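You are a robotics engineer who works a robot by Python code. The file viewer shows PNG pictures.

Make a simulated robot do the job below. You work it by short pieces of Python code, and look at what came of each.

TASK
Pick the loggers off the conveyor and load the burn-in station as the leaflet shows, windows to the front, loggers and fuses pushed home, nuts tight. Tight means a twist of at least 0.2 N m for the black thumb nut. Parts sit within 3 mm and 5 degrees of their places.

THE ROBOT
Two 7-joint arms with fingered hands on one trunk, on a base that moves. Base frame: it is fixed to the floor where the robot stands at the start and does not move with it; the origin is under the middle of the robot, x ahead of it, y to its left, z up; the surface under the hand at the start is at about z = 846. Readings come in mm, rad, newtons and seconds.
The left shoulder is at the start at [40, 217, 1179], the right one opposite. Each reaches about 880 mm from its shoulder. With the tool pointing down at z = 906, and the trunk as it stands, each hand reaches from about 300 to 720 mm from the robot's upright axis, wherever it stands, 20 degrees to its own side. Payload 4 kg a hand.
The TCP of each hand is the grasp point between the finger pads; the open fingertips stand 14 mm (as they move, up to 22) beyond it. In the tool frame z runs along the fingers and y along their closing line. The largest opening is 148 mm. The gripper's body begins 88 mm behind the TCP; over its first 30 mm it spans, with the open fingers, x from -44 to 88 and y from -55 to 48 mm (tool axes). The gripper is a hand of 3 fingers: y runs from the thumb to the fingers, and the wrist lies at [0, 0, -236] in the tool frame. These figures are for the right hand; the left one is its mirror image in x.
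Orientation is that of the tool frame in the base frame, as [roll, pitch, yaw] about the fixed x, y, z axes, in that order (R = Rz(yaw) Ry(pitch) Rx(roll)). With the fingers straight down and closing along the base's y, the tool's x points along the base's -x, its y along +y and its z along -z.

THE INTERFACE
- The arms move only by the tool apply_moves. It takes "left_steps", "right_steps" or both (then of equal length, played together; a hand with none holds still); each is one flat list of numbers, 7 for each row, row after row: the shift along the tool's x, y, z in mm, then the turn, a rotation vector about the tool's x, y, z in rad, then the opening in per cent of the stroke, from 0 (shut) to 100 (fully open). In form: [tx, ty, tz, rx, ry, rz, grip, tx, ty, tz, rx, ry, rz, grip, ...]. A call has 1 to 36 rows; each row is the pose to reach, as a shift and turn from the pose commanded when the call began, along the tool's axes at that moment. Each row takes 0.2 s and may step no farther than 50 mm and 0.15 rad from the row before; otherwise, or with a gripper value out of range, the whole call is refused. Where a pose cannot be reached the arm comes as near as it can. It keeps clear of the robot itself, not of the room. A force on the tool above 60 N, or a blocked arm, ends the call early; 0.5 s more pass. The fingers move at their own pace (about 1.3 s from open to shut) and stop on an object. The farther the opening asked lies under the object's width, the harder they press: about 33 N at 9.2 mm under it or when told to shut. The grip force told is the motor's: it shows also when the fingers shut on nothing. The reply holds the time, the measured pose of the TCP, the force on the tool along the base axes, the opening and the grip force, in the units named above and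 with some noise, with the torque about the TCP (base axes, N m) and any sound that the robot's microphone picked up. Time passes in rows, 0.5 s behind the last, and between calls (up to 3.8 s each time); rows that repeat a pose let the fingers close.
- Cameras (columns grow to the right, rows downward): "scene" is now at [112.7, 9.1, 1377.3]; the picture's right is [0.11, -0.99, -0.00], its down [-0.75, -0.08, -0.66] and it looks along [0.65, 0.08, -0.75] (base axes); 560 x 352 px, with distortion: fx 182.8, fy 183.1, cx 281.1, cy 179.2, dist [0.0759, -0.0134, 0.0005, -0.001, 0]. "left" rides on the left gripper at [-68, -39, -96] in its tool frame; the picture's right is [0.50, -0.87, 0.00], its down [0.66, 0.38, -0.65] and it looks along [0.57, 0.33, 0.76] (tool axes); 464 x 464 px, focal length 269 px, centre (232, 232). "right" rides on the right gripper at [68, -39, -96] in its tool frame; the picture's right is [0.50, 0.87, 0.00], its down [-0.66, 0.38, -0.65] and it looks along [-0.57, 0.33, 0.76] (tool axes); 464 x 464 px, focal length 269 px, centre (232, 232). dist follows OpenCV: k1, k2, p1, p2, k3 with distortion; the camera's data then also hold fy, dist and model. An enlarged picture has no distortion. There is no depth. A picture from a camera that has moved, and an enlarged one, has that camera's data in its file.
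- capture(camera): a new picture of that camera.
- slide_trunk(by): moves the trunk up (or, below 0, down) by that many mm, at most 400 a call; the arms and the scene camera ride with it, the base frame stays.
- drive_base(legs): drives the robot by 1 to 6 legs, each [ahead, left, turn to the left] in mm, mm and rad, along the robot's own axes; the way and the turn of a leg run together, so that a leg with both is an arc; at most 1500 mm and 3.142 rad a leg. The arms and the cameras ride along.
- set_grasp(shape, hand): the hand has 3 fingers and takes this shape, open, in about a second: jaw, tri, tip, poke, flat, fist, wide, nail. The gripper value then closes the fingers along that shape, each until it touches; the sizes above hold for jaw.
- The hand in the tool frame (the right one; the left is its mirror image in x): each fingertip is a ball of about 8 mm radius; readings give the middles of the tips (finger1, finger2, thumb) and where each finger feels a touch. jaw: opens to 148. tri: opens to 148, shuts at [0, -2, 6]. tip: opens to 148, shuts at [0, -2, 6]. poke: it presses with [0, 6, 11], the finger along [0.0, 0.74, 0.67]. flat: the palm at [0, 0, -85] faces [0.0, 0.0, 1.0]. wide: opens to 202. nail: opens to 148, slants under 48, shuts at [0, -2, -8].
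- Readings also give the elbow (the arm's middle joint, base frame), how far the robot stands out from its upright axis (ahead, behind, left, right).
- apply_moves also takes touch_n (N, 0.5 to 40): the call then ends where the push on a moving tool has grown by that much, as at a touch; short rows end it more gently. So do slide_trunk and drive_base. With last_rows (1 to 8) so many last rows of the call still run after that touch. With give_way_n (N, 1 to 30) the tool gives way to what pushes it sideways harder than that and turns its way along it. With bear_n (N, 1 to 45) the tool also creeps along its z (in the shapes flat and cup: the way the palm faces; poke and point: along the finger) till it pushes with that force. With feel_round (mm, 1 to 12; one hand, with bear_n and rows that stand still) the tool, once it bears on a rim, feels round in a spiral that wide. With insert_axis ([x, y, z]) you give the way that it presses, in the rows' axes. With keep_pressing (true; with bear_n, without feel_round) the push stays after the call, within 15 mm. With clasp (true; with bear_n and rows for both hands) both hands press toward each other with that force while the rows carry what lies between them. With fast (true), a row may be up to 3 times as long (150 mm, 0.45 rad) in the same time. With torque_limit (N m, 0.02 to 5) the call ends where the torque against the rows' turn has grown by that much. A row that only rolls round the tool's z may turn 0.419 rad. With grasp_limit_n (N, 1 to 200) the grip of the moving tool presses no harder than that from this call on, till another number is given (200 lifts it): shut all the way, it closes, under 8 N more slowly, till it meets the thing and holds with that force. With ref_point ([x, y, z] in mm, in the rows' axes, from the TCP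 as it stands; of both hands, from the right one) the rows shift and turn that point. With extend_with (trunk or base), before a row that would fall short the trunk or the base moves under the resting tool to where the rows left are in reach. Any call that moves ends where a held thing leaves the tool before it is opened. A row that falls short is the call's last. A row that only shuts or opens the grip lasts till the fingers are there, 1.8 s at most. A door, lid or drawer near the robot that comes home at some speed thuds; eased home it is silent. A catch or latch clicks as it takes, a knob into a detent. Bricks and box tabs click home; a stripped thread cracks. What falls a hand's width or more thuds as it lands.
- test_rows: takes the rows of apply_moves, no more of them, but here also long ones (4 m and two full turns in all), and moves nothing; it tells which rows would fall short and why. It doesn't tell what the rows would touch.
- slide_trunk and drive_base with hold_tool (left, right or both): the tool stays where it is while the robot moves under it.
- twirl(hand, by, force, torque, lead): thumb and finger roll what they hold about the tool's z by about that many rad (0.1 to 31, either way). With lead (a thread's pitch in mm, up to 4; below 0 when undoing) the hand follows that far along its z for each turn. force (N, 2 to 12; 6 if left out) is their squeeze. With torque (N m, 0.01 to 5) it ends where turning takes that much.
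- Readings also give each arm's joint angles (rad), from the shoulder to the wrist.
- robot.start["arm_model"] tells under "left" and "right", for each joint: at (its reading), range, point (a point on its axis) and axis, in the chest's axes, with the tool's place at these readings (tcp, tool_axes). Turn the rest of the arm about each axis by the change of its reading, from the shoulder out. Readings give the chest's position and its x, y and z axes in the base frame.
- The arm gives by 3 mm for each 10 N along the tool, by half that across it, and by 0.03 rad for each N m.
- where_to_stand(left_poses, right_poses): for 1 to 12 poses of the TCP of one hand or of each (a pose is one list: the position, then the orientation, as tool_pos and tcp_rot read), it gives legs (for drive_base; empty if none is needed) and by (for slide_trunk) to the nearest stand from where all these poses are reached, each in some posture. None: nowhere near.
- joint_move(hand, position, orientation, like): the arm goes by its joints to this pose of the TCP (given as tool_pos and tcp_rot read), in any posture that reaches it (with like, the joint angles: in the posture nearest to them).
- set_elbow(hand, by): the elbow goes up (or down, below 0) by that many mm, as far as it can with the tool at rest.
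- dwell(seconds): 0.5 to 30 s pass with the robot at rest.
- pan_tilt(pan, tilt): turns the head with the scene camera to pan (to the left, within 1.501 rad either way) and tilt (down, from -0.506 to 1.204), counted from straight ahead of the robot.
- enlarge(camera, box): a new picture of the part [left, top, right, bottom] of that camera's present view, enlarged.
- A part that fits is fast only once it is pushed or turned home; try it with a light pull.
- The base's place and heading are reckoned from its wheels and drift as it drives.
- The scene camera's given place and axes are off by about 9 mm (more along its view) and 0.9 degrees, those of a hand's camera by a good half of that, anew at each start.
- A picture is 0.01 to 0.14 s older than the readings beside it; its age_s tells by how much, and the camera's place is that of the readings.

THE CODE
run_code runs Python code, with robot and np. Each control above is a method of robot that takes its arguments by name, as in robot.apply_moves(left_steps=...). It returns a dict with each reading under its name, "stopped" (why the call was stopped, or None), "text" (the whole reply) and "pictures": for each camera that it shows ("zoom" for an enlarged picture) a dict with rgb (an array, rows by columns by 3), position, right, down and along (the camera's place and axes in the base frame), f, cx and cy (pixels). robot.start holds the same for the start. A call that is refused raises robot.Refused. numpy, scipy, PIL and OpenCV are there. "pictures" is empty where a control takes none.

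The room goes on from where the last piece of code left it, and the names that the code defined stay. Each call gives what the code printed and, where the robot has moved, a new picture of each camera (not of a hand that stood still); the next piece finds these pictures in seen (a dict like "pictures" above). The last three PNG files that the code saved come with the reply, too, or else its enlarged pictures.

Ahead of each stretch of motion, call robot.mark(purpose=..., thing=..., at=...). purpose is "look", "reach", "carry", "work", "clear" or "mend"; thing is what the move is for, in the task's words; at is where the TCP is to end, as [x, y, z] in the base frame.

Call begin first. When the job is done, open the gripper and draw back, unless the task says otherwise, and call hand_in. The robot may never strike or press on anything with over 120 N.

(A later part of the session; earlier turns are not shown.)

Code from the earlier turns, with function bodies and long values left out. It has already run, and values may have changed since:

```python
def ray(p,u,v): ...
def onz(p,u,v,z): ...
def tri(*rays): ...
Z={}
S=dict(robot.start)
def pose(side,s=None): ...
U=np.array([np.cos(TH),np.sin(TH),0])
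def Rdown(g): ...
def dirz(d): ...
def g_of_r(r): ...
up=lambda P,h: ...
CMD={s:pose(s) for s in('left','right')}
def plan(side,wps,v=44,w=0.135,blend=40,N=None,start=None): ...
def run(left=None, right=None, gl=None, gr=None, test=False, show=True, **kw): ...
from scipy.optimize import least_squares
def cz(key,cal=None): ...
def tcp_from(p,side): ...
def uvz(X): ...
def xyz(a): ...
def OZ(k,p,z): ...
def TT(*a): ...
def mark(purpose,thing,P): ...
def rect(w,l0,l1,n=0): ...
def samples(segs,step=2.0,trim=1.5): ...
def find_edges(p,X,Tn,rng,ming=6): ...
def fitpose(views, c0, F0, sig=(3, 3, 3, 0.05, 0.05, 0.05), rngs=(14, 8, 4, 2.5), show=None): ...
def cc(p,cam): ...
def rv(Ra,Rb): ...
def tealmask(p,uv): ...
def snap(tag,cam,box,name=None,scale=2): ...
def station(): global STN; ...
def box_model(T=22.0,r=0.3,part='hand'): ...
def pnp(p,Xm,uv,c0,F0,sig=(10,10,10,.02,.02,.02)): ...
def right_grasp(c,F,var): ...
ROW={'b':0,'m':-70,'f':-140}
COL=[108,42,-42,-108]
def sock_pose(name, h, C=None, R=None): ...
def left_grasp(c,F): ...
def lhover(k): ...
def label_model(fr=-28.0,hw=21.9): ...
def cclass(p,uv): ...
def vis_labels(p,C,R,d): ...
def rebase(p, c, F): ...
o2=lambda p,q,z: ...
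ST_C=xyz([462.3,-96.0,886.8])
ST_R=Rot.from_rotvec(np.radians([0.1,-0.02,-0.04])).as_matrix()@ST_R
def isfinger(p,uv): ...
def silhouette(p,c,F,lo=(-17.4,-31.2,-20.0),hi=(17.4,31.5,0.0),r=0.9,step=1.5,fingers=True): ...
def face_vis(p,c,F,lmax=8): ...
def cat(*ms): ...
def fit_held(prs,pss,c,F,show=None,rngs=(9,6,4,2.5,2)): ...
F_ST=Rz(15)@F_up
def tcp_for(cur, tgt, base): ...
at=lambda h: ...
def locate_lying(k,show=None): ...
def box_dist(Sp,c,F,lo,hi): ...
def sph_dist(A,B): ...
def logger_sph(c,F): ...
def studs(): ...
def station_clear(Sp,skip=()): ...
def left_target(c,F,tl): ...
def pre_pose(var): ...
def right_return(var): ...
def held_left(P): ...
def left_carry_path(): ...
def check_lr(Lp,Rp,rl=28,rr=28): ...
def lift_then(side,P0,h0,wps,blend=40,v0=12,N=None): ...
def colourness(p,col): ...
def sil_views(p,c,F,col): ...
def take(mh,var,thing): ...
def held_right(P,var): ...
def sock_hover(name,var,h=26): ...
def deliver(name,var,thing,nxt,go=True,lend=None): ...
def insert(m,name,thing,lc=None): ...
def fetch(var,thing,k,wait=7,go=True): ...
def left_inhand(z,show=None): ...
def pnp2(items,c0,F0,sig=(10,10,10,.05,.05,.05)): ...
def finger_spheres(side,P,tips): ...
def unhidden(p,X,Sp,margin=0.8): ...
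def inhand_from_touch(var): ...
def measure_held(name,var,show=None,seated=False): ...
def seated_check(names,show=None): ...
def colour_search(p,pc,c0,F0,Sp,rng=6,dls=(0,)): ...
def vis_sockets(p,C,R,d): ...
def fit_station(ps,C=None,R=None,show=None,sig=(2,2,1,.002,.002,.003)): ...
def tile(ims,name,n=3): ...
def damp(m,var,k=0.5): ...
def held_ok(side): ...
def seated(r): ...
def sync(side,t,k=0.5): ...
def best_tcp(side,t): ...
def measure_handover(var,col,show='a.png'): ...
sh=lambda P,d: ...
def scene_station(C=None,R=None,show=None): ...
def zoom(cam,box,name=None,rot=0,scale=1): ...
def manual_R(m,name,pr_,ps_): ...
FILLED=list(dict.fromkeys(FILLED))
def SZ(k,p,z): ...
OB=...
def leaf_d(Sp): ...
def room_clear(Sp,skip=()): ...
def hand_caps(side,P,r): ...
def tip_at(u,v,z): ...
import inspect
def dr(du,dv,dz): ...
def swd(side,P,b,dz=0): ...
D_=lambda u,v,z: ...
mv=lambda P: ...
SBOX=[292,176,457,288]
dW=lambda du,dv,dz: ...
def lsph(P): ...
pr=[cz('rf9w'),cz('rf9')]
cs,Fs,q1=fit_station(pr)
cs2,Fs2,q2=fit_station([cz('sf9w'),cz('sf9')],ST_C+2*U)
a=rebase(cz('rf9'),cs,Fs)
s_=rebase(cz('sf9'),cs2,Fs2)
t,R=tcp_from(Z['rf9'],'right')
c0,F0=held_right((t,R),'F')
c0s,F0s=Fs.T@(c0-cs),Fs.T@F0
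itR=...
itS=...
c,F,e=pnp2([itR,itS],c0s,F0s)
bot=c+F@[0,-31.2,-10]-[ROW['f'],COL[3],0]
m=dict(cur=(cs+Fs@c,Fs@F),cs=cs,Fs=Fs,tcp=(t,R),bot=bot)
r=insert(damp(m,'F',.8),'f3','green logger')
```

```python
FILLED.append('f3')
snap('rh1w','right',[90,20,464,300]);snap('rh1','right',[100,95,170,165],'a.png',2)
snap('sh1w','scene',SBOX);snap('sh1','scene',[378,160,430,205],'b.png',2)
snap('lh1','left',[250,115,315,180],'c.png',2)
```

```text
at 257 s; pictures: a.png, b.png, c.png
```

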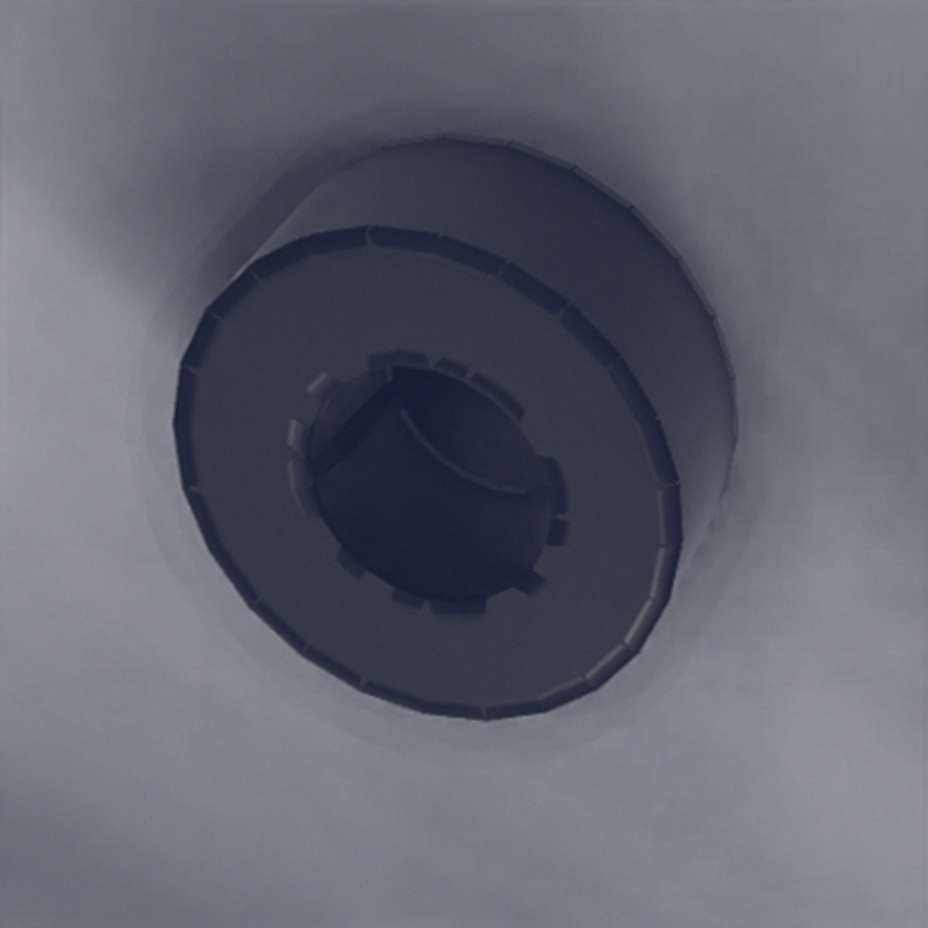

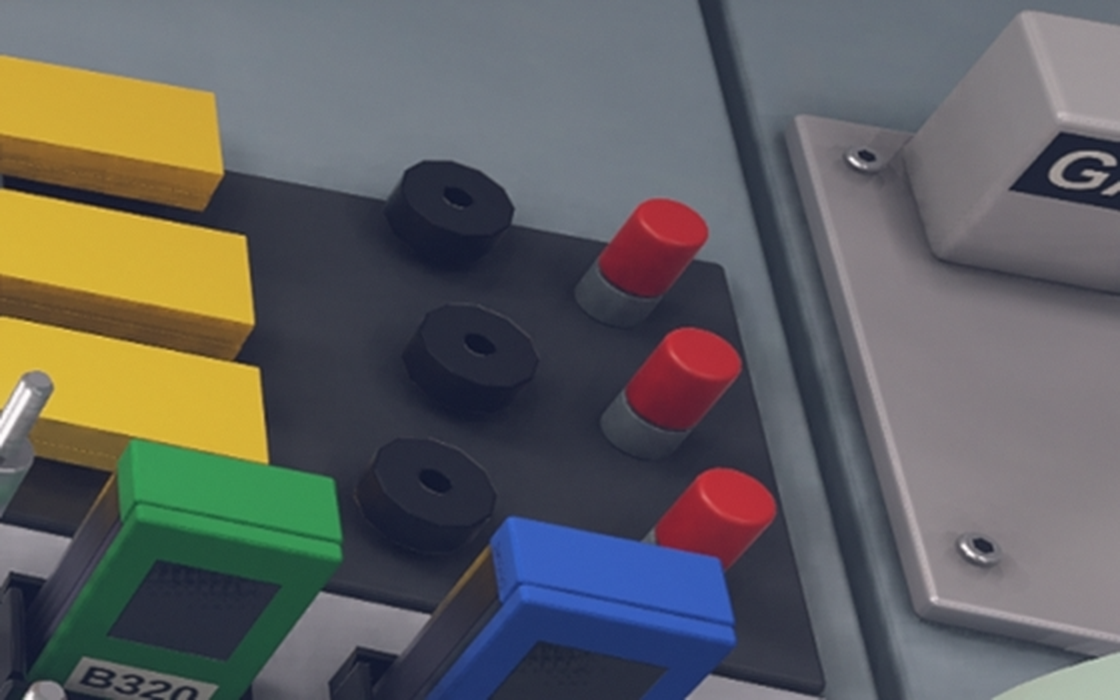

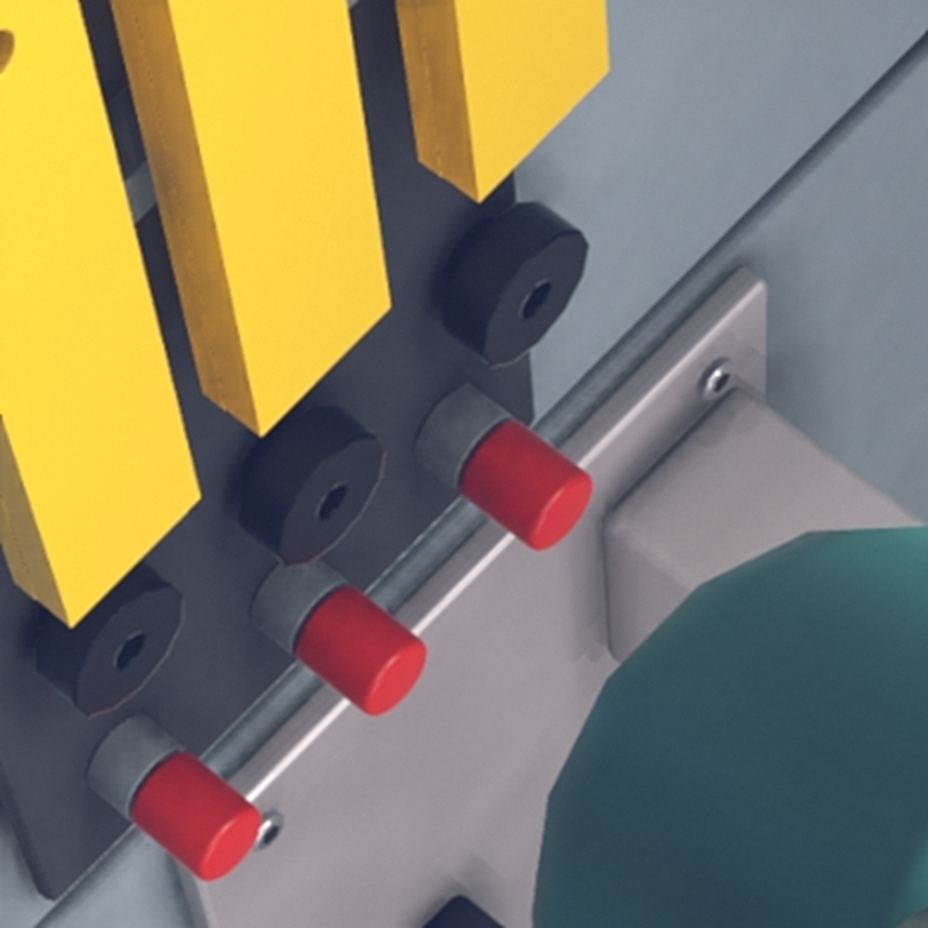

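```python
def T2(*a):
    X,e=tri(*[ray(cz(a[i]),(a[i+1][0]+.5)/2,(a[i+1][1]+.5)/2) for i in range(0,len(a),2)]);return uvz(X),round(max(e),2)
for nm,p,q in [('fuse3',(672,223),(562,510)),('fuse2',(701,353),(397,677)),('fuse1',(737,496),(233,842)),('nut3',(458,197),(536,300)),('nut2',(479,343),(332,502)),('nut1',(434,481),(129,652)),('tray corner',(822,690),(50,897)),('screw',(864,157),(717,378)),('screw2',(982,546),(270,830)),('bar3 corner',(213,93),(608,70)),('bar3 c2',(222,171),(479,201)),('bar3 bottom',(201,210),(419,162)),('bar2 c',(246,236),(390,308)),('bar2 c2',(254,323),(260,437)),('bar1 c',(258,366),(200,498))]:
    print(nm,T2('sh1',p,'lh1',q))
# cylinder model fitted to outline points
def ell_fit(p,pts,z0,c0):
    P=np.array([onz(p,(x+.5)/2,(y+.5)/2,z0) for x,y in pts])[:,:2]
    s=least_squares(lambda x:np.linalg.norm(P-x[:2],axis=1)-x[2],np.r_[P.mean(0),8]);return s.x.round(2),np.abs(s.fun).max().round(2)
cs,Fs,q1=fit_station([cz('rh1w')]);print(uvz(cs),q1);a=rebase(cz('rh1'),cs,Fs)
print('base',ell_fit(a,[(445,134),(510,141),(575,167),(635,207),(684,259),(717,315),(736,378),(739,437)],0,None))
top=[(370,225),(250,267),(208,311),(181,365),(173,426),(186,490),(253,606),(361,689),(485,721),(592,691),(641,653),(683,540),(678,482),(620,356),(567,305),(507,260)]
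for h in(8,9,10,11,12): print(h,ell_fit(a,top,h,None))
print('hole',ell_fit(a,[(310,470),(322,405),(390,366),(470,380),(522,425),(552,510),(530,570),(460,600),(390,585),(340,545)],10,None))
```

```text
fuse3 (array([ 644.12, -271.44,  878.16]), 1.28)
fuse2 (array([ 602.07, -271.  ,  878.71]), 1.3)
fuse1 (array([ 560.8 , -272.05,  878.36]), 1.2)
nut3 (array([ 654.35, -231.68,  864.52]), 1.39)
nut2 (array([ 605.41, -230.87,  864.81]), 1.52)
nut1 (array([ 559.52, -216.56,  864.79]), 1.38)
tray corner (array([ 538.12, -300.45,  847.81]), 1.35)
screw (array([ 709.68, -337.1 ,  853.65]), 1.67)
screw2 (array([ 584.7 , -338.18,  853.86]), 1.36)
bar3 corner (array([ 663.96, -172.32,  874.13]), 1.48)
bar3 c2 (array([ 635.76, -172.53,  874.51]), 1.72)
bar3 bottom (array([ 634.92, -172.54,  862.09]), 1.42)
bar2 c (array([ 615.7 , -176.88,  874.26]), 1.44)
bar2 c2 (array([ 587.25, -176.68,  874.42]), 1.61)
bar1 c (array([ 573.89, -176.64,  874.53]), 1.56)
[462.73 -94.6  888.55] (0.16, 97, 97)
base (array([-140.02, -169.79,    9.46]), np.float64(0.04))
8 (array([-138.23, -170.21,    9.76]), np.float64(0.09))
9 (array([-138.73, -170.1 ,    9.69]), np.float64(0.09))
10 (array([-139.23, -169.99,    9.62]), np.float64(0.09))
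11 (array([-139.73, -169.88,    9.56]), np.float64(0.09))
12 (array([-140.23, -169.76,    9.49]), np.float64(0.09))
hole (array([-139.16, -170.03,    4.66]), np.float64(0.09))
at 257 s; pictures: none, as the robot has not moved
```

```python
RF=Rdown(-15)
FU={1:np.array([559.8,-272,877.]),2:np.array([601.1,-271.3,877.]),3:np.array([643.1,-271.6,877.])}
OB['gate']=((630,-400,846),(700,-342,895))
P0=CMD['right'];hv=(xyz(FU[1]+[0,0,24]),RF)
Rp=[P0,P0,up(P0,7),up(P0,24)]+plan('right',[up(P0,45),(xyz([400,-268,985]),RF),(xyz([555,-272,950]),RF),hv],start=up(P0,24),blend=[12,40,25])
rs=[26]*6+[22.5]*(len(Rp)-6)
print(len(Rp),[room_clear(hand_caps('right',P,r_)) for P,r_ in zip(Rp,rs)][3:])
rt=run(None,Rp,None,[g_of_r(x) for x in rs],test=True)
```

```text
14 [('loggers', 8), ('loggers', 20), ('loggers', 24), ('loggers', 26), ('loggers', 33), ('loggers', 32), ('loggers', 29), ('loggers', 37), ('loggers', 42), ('deck', 34), ('deck', 30)]
every row is in reach
at 257 s; pictures: scene
```

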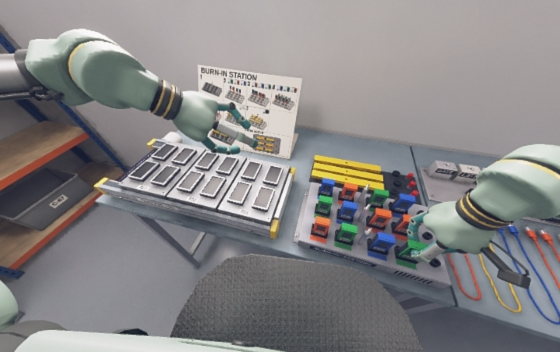

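```python
mark('reach','red fuse',hv)
r=run(None,Rp,None,[g_of_r(x) for x in rs])
snap('ru1','right',[185,120,285,220],'a.png',2);snap('su1','scene',[385,165,440,210],'b.png',2)
```

```text
t 261.3 stopped: None
  right [ 470.1 -406.7  903.2] err [-0.23  0.92  2.2 ] [0.08 0.16 0.01] F [-0.1, 0.0, 0.7] T [-0.02, -0.01, 0.01] op 28.0 gf 0.0 tips [[18.8, 11.2, 6.1], [-18.5, 11.5, 6.4], [0.5, -21.9, 5.7]]
  + right joints allow a turn about the tool's z of : [1.745, -4.712]
at 261 s; pictures: scene, right, a.png, b.png
```

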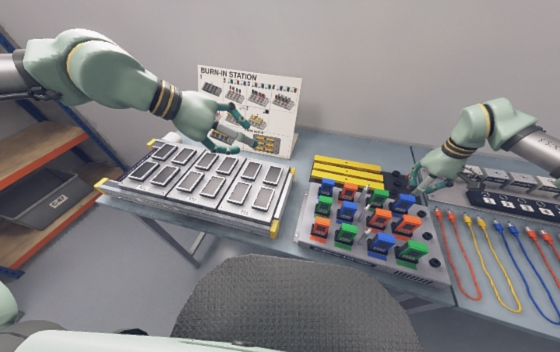

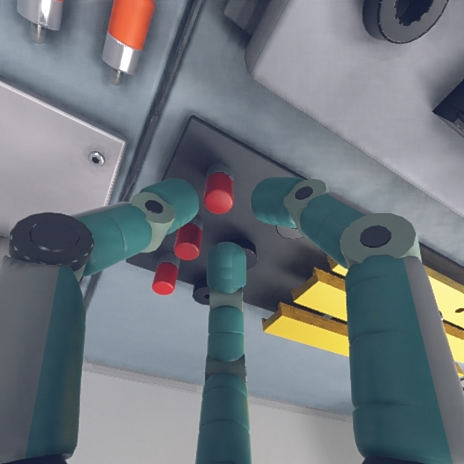

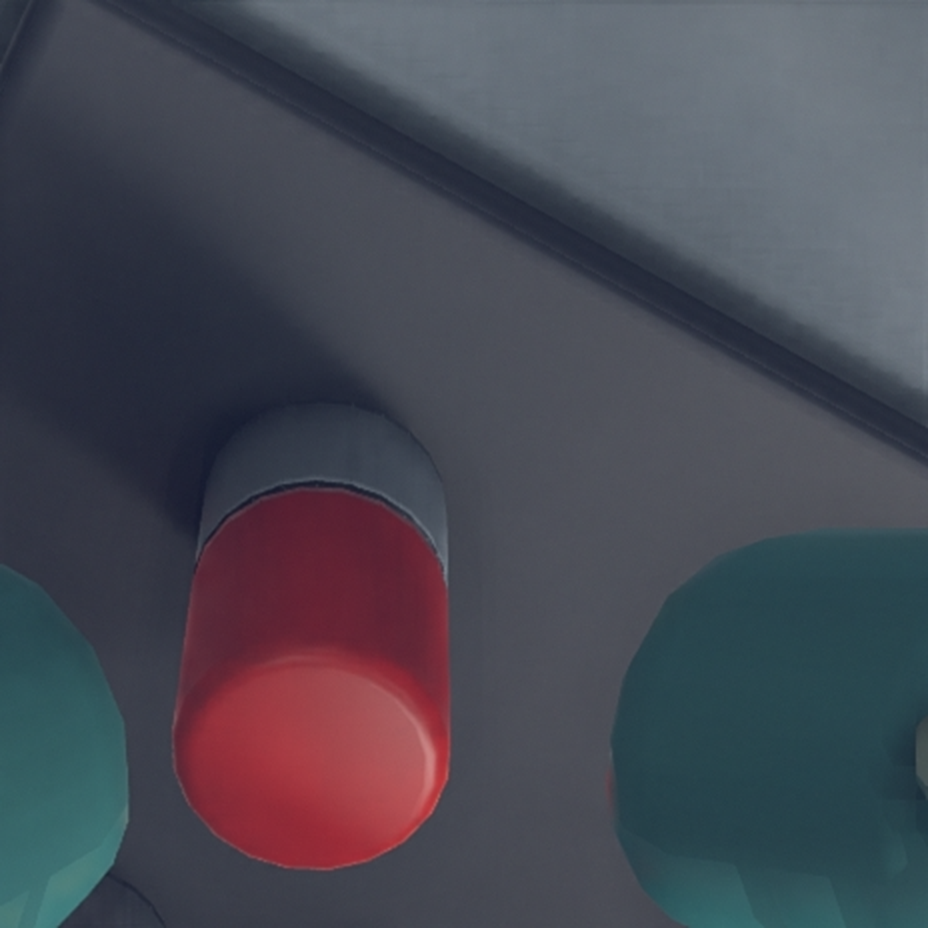

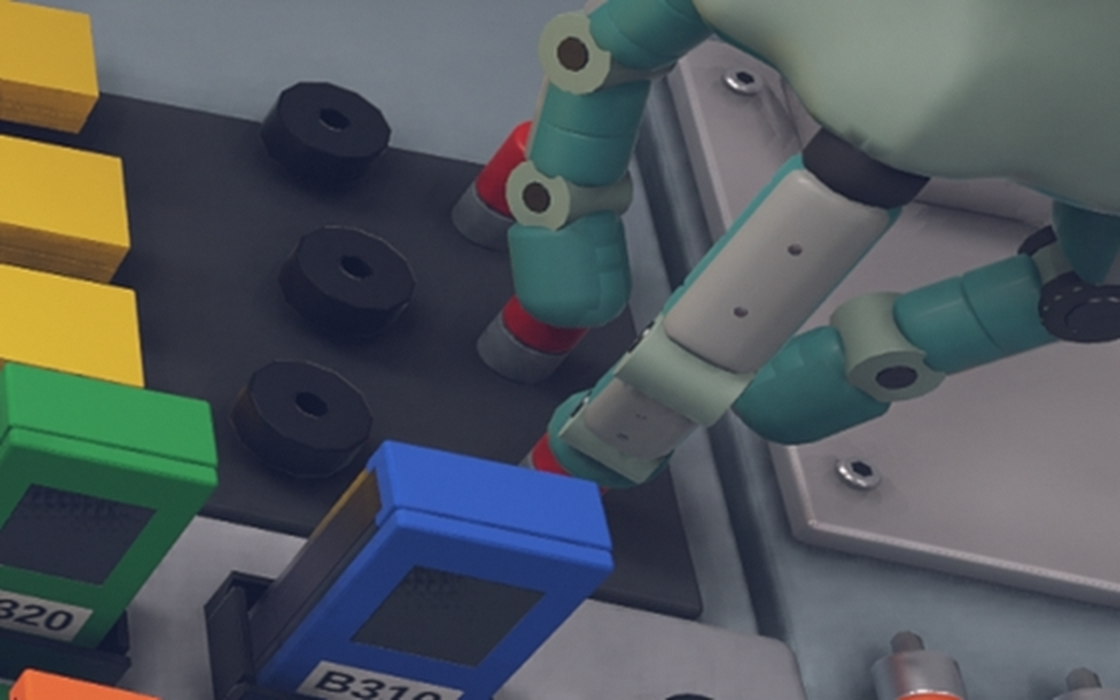

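```python
p=cz('ru1');top=[(173,750),(185,800),(215,838),(262,862),(320,870),(380,855),(425,820),(449,765)]
bot=[(198,558),(235,515),(275,495),(320,488),(365,497),(410,523),(440,565)];gb=[(207,480),(235,435),(275,410),(320,403),(370,410),(415,440),(443,495)]
f_=lambda pts,z,p=p:(lambda s:(uvz(np.r_[s[0][:2],z]).round(1),s[0][2],s[1]))(ell_fit(p,pts,z,None))
for z in(874,876,878,880): print('top',f_(top,z))
for z in(856,858,860,862): print('red bottom',f_(bot,z))
for z in(846,848,850,852): print('grey bottom',f_(gb,z))
print('scene fuse2',f_([(663,350),(672,333),(695,327),(722,335),(739,355),(738,372)],877,cz('sh1')),'left',f_([(400,620),(420,640),(426,665),(415,695),(395,711),(372,715)],877,cz('lh1')))
print('tray corner',[SZ('ru1',(100,0),z) for z in(848,850)],uvz(tcp_from(Z['ru1'],'right')[0]),uvz(pose('right')[0]))
snap('ru1w','right',[0,0,464,464],'a.png',2);snap('ru1b','right',[250,230,464,400],'b.png',2);snap('ru1c','right',[340,0,464,90],'c.png',2)
```

```text
top (array([ 563.4, -273. ,  874. ]), np.float64(8.09), np.float64(0.1))
top (array([ 562.2, -273.6,  876. ]), np.float64(7.95), np.float64(0.09))
top (array([ 561. , -274.2,  878. ]), np.float64(7.82), np.float64(0.09))
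top (array([ 559.7, -274.8,  880. ]), np.float64(7.69), np.float64(0.09))
red bottom (array([ 563.7, -272.9,  856. ]), np.float64(8.3), np.float64(0.05))
red bottom (array([ 562.6, -273.4,  858. ]), np.float64(8.18), np.float64(0.05))
red bottom (array([ 561.5, -273.9,  860. ]), np.float64(8.06), np.float64(0.05))
red bottom (array([ 560.5, -274.4,  862. ]), np.float64(7.94), np.float64(0.05))
grey bottom (array([ 562.7, -273.4,  846. ]), np.float64(8.1), np.float64(0.08))
grey bottom (array([ 561.7, -273.8,  848. ]), np.float64(7.99), np.float64(0.08))
grey bottom (array([ 560.7, -274.3,  850. ]), np.float64(7.89), np.float64(0.08))
grey bottom (array([ 559.7, -274.8,  852. ]), np.float64(7.78), np.float64(0.08))
scene fuse2 (array([ 605.9, -273.3,  877. ]), np.float64(8.05), np.float64(0.74)) left (array([ 600. , -269.6,  877. ]), np.float64(12.06), np.float64(3.85))
tray corner [array([ 539.01, -300.6 ,  848.  ]), array([ 538.32, -300.71,  850.  ])] [ 557.52 -271.84  901.88] [ 559.34 -271.17  903.2 ]
at 261 s; pictures: a.png, b.png, c.png
```

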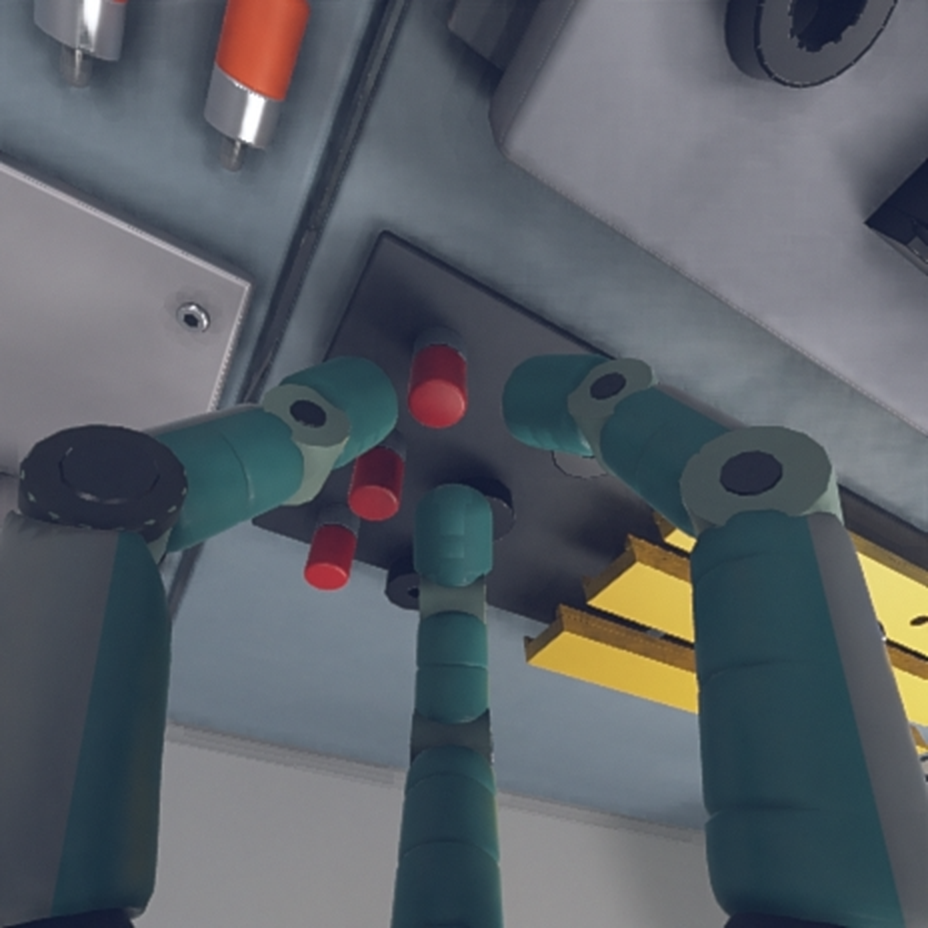

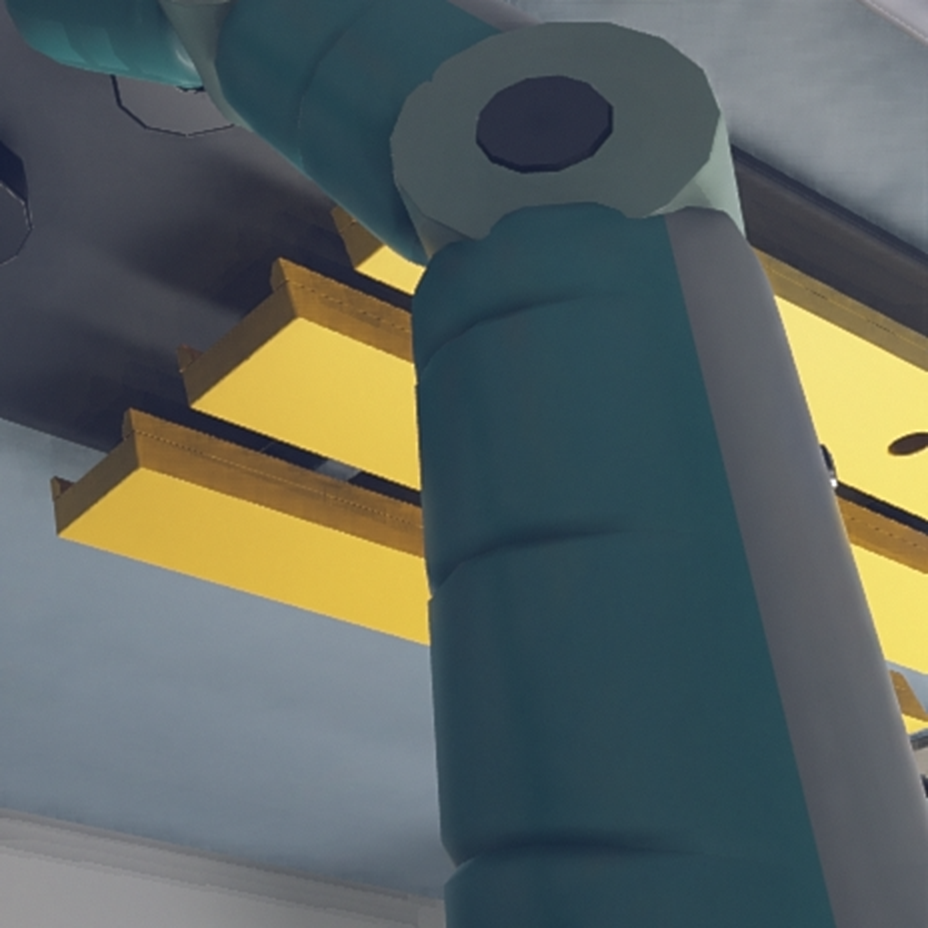

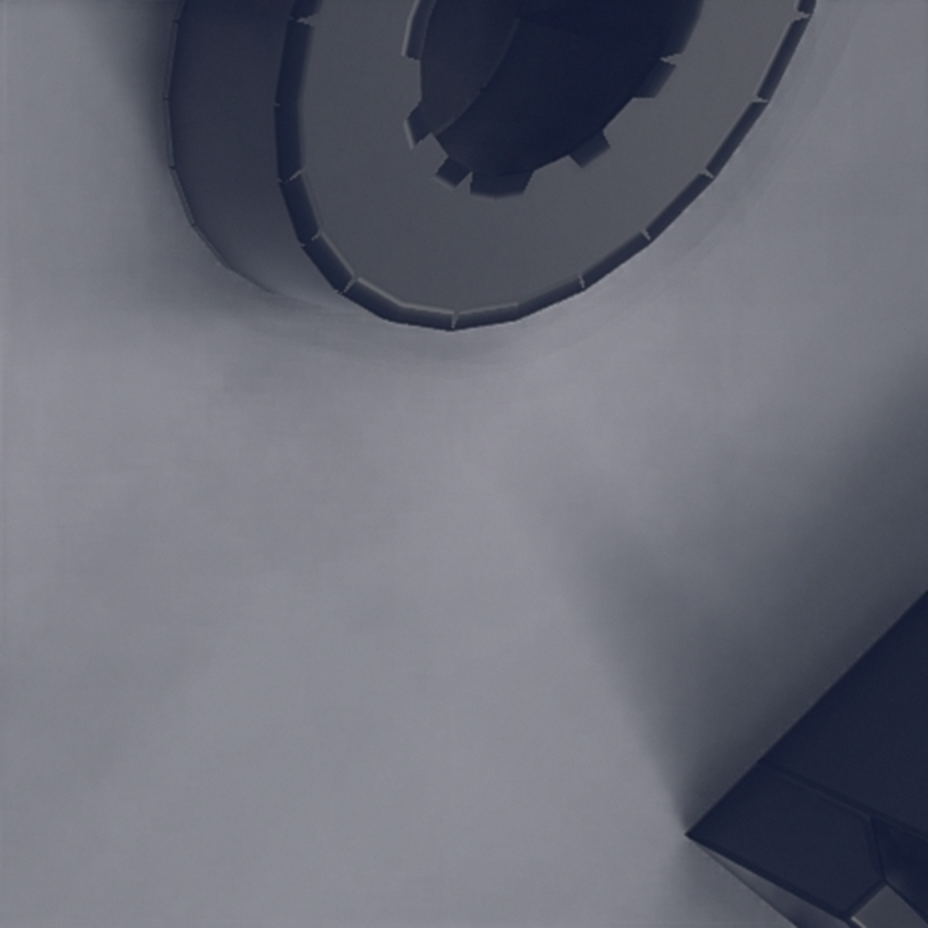

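```python
def pick_down(c_uvz,key,dz_top,thing,lim,r0=22.5,close=True):
    # c_uvz: top centre in the picture's frame; the TCP goes dz_top under it
    t=tcp_from(Z[key],'right')[0];P0=CMD['right'];d=xyz(c_uvz)-[0,0,dz_top]-t;g=(P0[0]+d,P0[1])
    Rp=[(P0[0]+np.r_[d[:2]*a,d[2]*b],P0[1]) for a,b in((.7,.2),(1,.52),(1,.82),(1,1))]
    mark('reach',thing,g);print('shift',d)
    return run(None,Rp+([g] if close else []),None,[g_of_r(r0)]*4+([0] if close else []),grasp_limit_n=lim)
r=pick_down(np.array([561.8,-273.7,877.2]),'ru1',2.0,'red fuse',22)
snap('ru2','right',[170,140,290,260],'a.png',2)
```

```text
shift [  3.65  -2.91 -26.68]
t 263.6 stopped: None
  right [ 475.3 -411.2  874.9] err [ 1.32 -0.67  0.58] [0.05 0.05 0.01] F [0.1, 0.2, 0.7] T [0.0, 0.0, 0.01] op 11.0 gf 15.4 tips [[12.4, 6.3, 5.9], [-9.4, 5.7, 5.9], [-0.2, -12.7, 5.3]]
  + right_touch : [[7.2, 4.1, 6.3], [-5.1, 3.7, 6.4], [0.7, -8.0, 5.8]]
  + right joints allow a turn about the tool's z of : [1.571, -4.712]
at 264 s; pictures: scene, right, a.png
```

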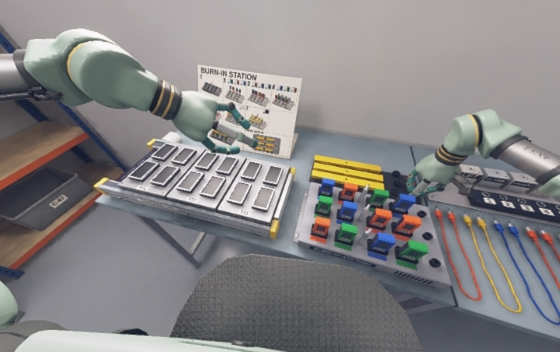

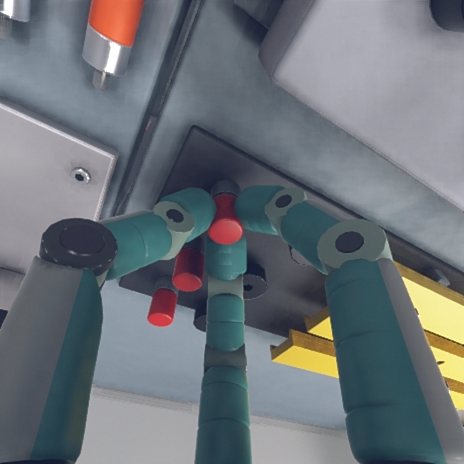

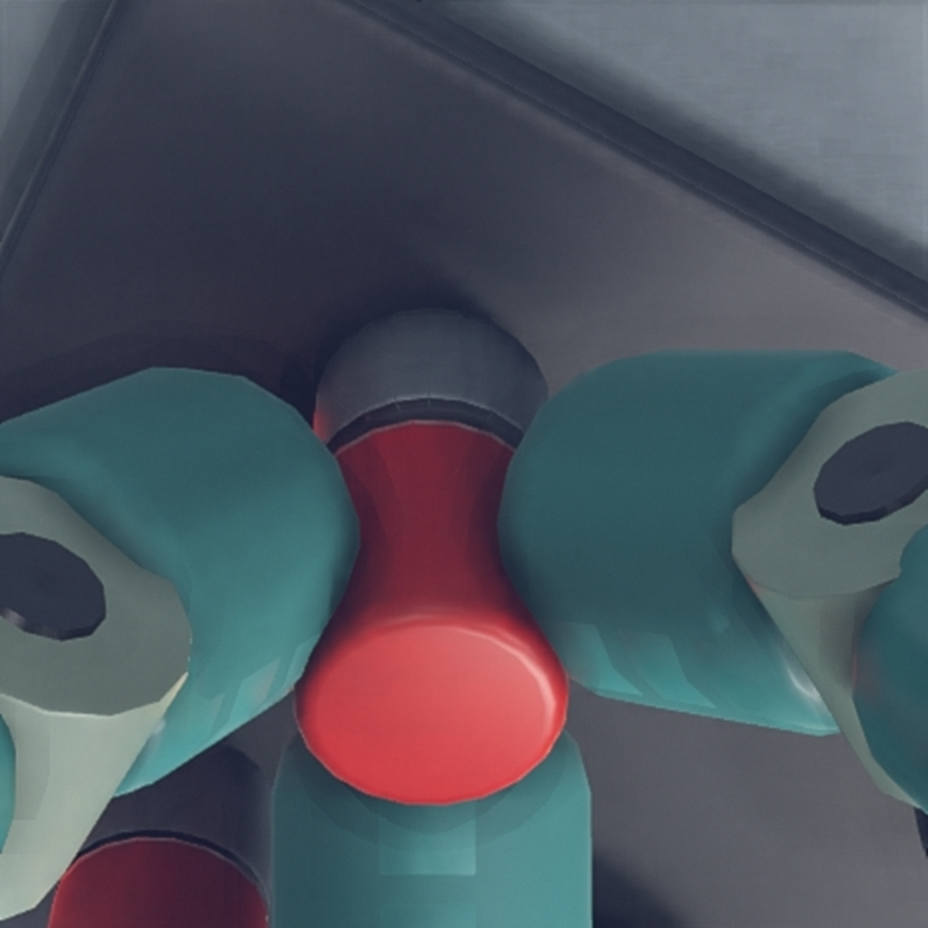

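```python
HOLD=lambda row,h,C=None,R=None:(ST_C if C is None else C)+(ST_R if R is None else R)@np.array([ROW[row],-170,h])
def carry_fuse(row):
    P0=CMD['right'];hv=(HOLD(row,12+7+28),RF);zt=hv[0][2]+8
    first=[P0,up(P0,4),up(P0,13)]
    Rp=first+plan('right',[(np.r_[P0[0][:2],zt],RF),(np.r_[hv[0][:2]+(P0[0]-hv[0])[:2]*min(.25,20/np.linalg.norm((P0[0]-hv[0])[:2])),zt],RF),hv],start=first[-1],blend=[25,10],v=36)
    print(len(Rp),[room_clear(np.r_[hand_caps('right',P,14),[np.r_[P[0]-[0,0,24],4.5]]]) for P in Rp][3:])
    rt=run(None,Rp,None,0,test=True)
    if 'every row' in rt['text']:
        mark('carry','red fuse',hv);return run(None,Rp,None,0)
r=carry_fuse('b')
snap('rv1','right',[175,120,275,220],'a.png',2);snap('sv1','scene',[395,180,445,220],'b.png',2)
```

```text
10 [('table', 23), ('table', 45), ('loggers', 43), ('loggers', 29), ('loggers', 24), ('deck', 21), ('deck', 18)]
every row is in reach
t 266.1 stopped: None
  right [ 379.2 -376.9  935.3] err [ 0.77 -0.03  1.8 ] [0.05 0.05 0.01] F [-0.1, 0.3, 0.2] T [0.04, 0.02, -0.03] op 10.9 gf 15.4 tips [[12.4, 6.3, 5.9], [-9.6, 5.0, 6.2], [-0.1, -13.1, 6.0]]
  + right_touch : [[8.0, 4.1, 5.9], [-4.8, 2.5, 6.5], [0.7, -8.8, 6.1]]
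  + right joints allow a turn about the tool's z of : [1.571, -5.061]
at 266 s; pictures: scene, right, a.png, b.png
```

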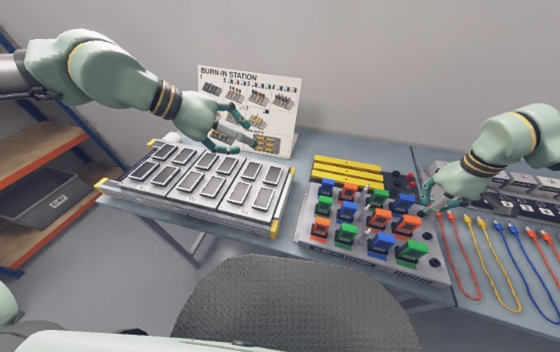

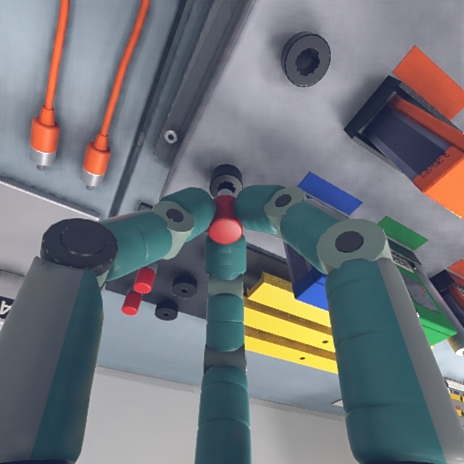

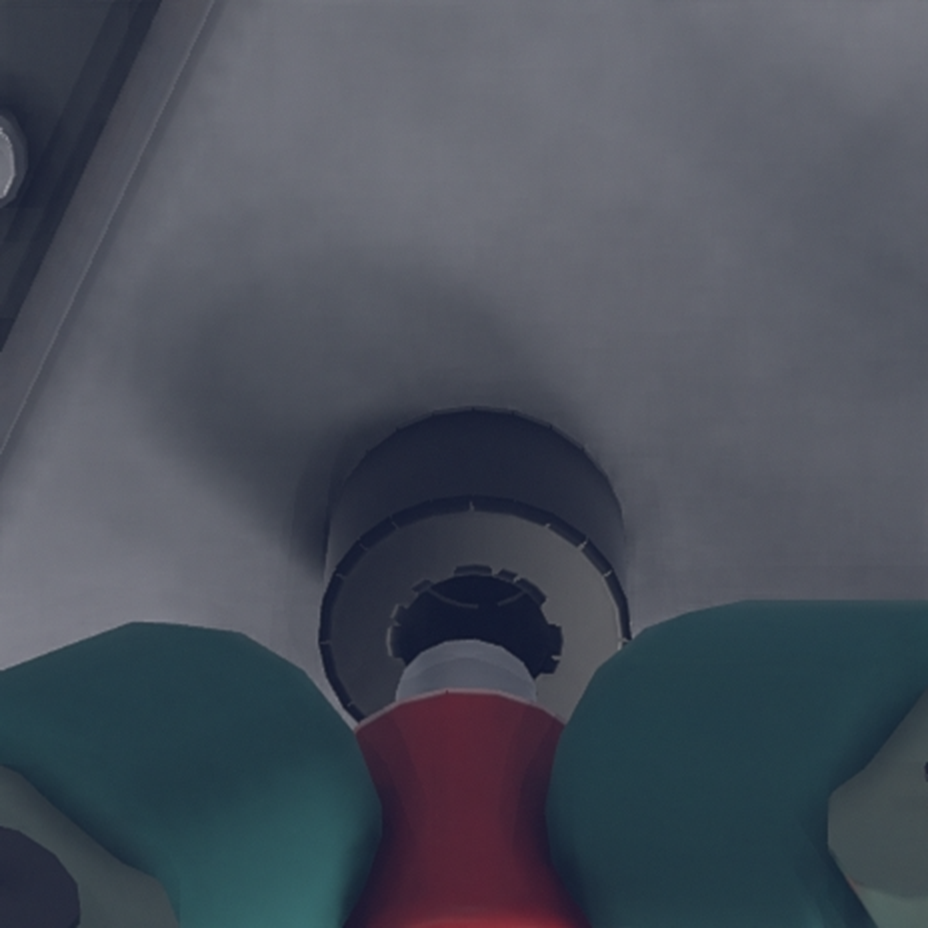

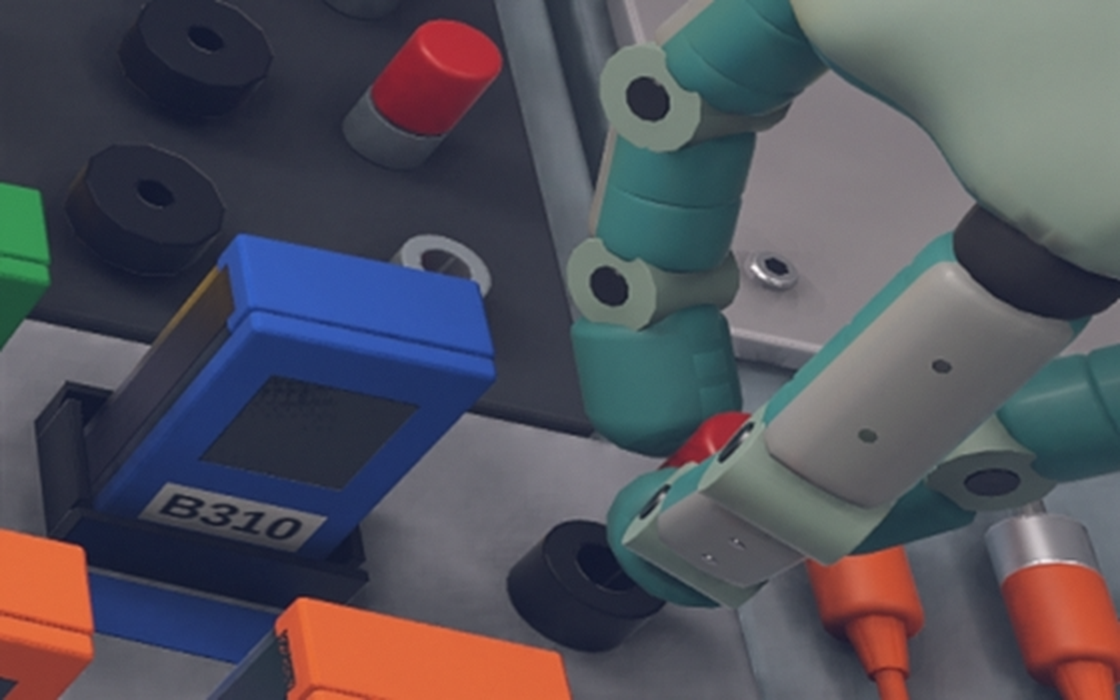

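```python
snap('rv2','right',[181,158,271,248],'a.png',2);snap('rv2w','right',[150,0,464,330])
cs,Fs,q1=fit_station([cz('rv2w')]);print(uvz(cs),rv(Fs,ST_R),q1)
a=rebase(cz('rv1'),cs,Fs)
print('base',ell_fit(a,[(340,490),(370,448),(400,428),(435,413),(474,407),(515,412),(552,427),(584,448),(607,475),(622,508)],0,None))
print('top',ell_fit(a,[(355,722),(328,682),(319,642),(322,608),(335,571),(358,541),(391,517),(430,502),(471,497),(513,502),(553,517),(586,540),(612,569),(627,602),(632,638)],11.5,None))
t,R=tcp_from(Z['rv2'],'right');print('tcp in station frame',Fs.T@(t-cs))
```

```text
[463.1  -95.01 887.28] [ 0.06 -0.03 -0.01] (0.08, 66, 66)
base (array([   0.1 , -169.62,    9.51]), np.float64(0.07))
top (array([   0.09, -169.69,    9.52]), np.float64(0.12))
tcp in station frame [  -1.4  -170.6    48.02]
at 266 s; pictures: a.png
```

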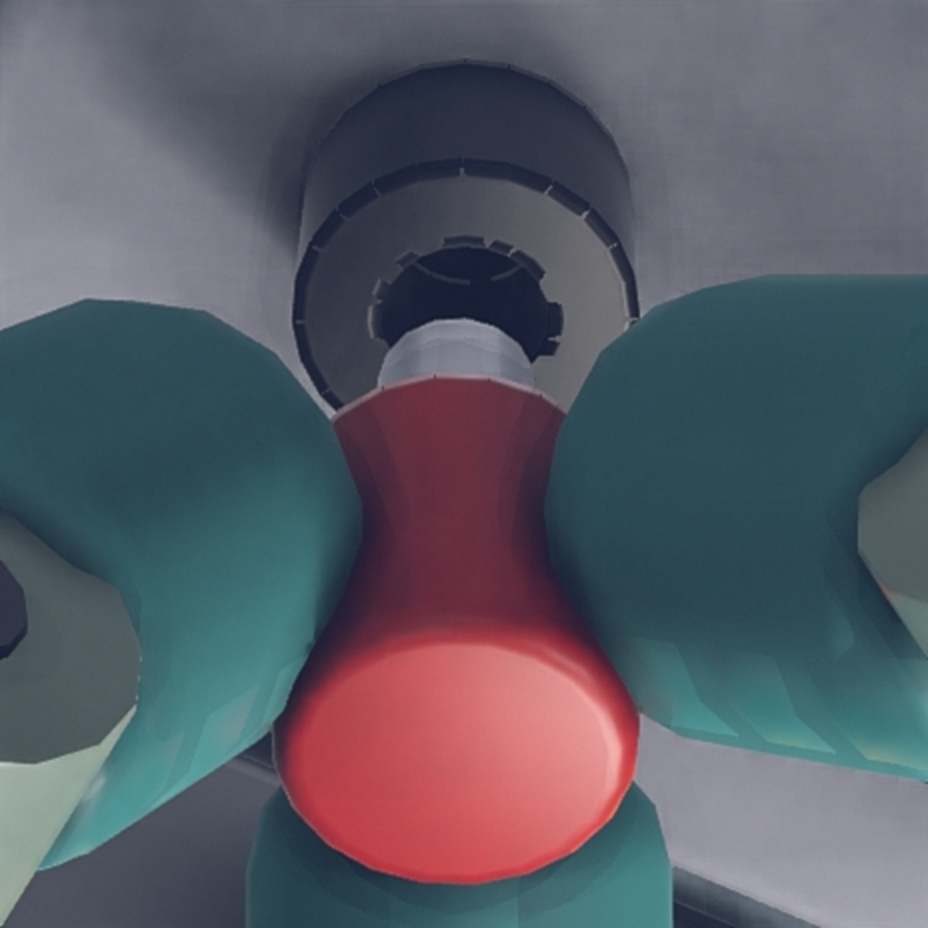

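```python
a=rebase(cz('rv2'),cs,Fs)
top=[(273,740),(282,785),(310,828),(350,860),(410,880),(455,884),(505,879),(560,858),(605,822),(632,775),(639,730)]
bot=[(335,415),(382,388),(436,376),(490,379),(545,399),(565,412)];stem=[(378,385),(387,358),(405,336),(430,322),(455,318),(485,323),(512,340),(530,365),(536,390)]
for z in(46,48,49,50): print('top',z,ell_fit(a,top,z,None))
for z in(31,32,33,34): print('bot',z,ell_fit(a,bot,z,None))
for z in(20,22,24,26): print('stem',z,ell_fit(a,stem,z,None))
Tt=np.array(S['right_fingertips']);rr=np.linalg.norm(Tt[:,:2],axis=1);ctr=2/3*(rr[:,None]*np.array([dirz(x)[:2] for x in(30,150,270)])).sum(0);print(ctr,Fs.T@(t+R@np.r_[ctr,5.8]-cs))
```

```text
top 46 (array([   1.51, -168.93,    8.29]), np.float64(0.16))
top 48 (array([  -0.01, -169.71,    8.12]), np.float64(0.15))
top 49 (array([  -0.76, -170.11,    8.03]), np.float64(0.15))
top 50 (array([  -1.52, -170.5 ,    7.94]), np.float64(0.15))
bot 31 (array([  -0.43, -170.32,    8.09]), np.float64(0.01))
bot 32 (array([  -1.07, -170.65,    8.02]), np.float64(0.01))
bot 33 (array([  -1.71, -170.97,    7.95]), np.float64(0.01))
bot 34 (array([  -2.34, -171.3 ,    7.87]), np.float64(0.01))
stem 20 (array([  -0.74, -170.52,    4.06]), np.float64(0.08))
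stem 22 (array([  -1.89, -171.11,    3.99]), np.float64(0.08))
stem 24 (array([  -3.05, -171.7 ,    3.92]), np.float64(0.07))
stem 26 (array([  -4.2 , -172.3 ,    3.86]), np.float64(0.07))
[ 1.78 -0.49] [  -3.18 -171.08   42.22]
at 266 s; pictures: none, as the robot has not moved
```

```python
def push_fuse(dxy,drop,Fs,tn=10):
    P0=CMD['right'];d=Fs@np.r_[dxy,0]
    hs=[(.7,drop-17.5),(1,drop-14),(1,drop-12),(1,drop-10),(1,drop-8),(1,drop-5.5),(1,drop-3),(1,drop-1),(1,drop+1),(1,drop+3),(1,drop+5),(1,drop+7),(1,drop+8.5)]
    Rp=[(P0[0]+d*a_-[0,0,h],P0[1]) for a_,h in hs];z0=pose('right')[0]
    mark('work','red fuse',(P0[0]+d-[0,0,drop],P0[1]))
    r=run(None,Rp,None,0,touch_n=tn)
    if r['stopped']: CMD['right']=(CMD['right'][0],P0[1])
    print('moved',Fs.T@(pose('right')[0]-z0),'of',dxy,drop,'heard',r.get('heard'));return r
r=push_fuse([2.1,1.35],20.6,Fs)
snap('rv3','right',[181,158,271,248],'a.png',2)
```

```text
t 269.3 stopped: stopped in row 13 (right hand): the force on the tool changed by as much as was asked; the commanded pose now lies on the row's line, as far along as the tool got
  right [ 381.2 -376.7  912.8] err [ 0.39 -0.6   8.4 ] [ 0.1   0.03 -0.1 ] F [-1.5, 0.4, 1.7] T [0.01, -0.02, -0.04] op 11.3 gf 21.7 tips [[11.4, 5.8, 5.8], [-9.6, 4.2, 4.4], [0.0, -13.6, 5.0]]
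  + right_touch : [[7.9, 4.4, 6.2], [-4.4, 3.0, 5.1], [0.2, -9.3, 5.2]]
  + right joints allow a turn about the tool's z of : [1.571, -5.061]
  + heard : snap
  + stopped in row 13 (right hand) : the force on the tool changed by as much as was asked; the commanded pose now lies on the row's line, as far along as the tool got
moved [  1.88   0.64 -22.5 ] of [2.1, 1.35] 20.6 heard snap
at 269 s; pictures: scene, right, a.png
```

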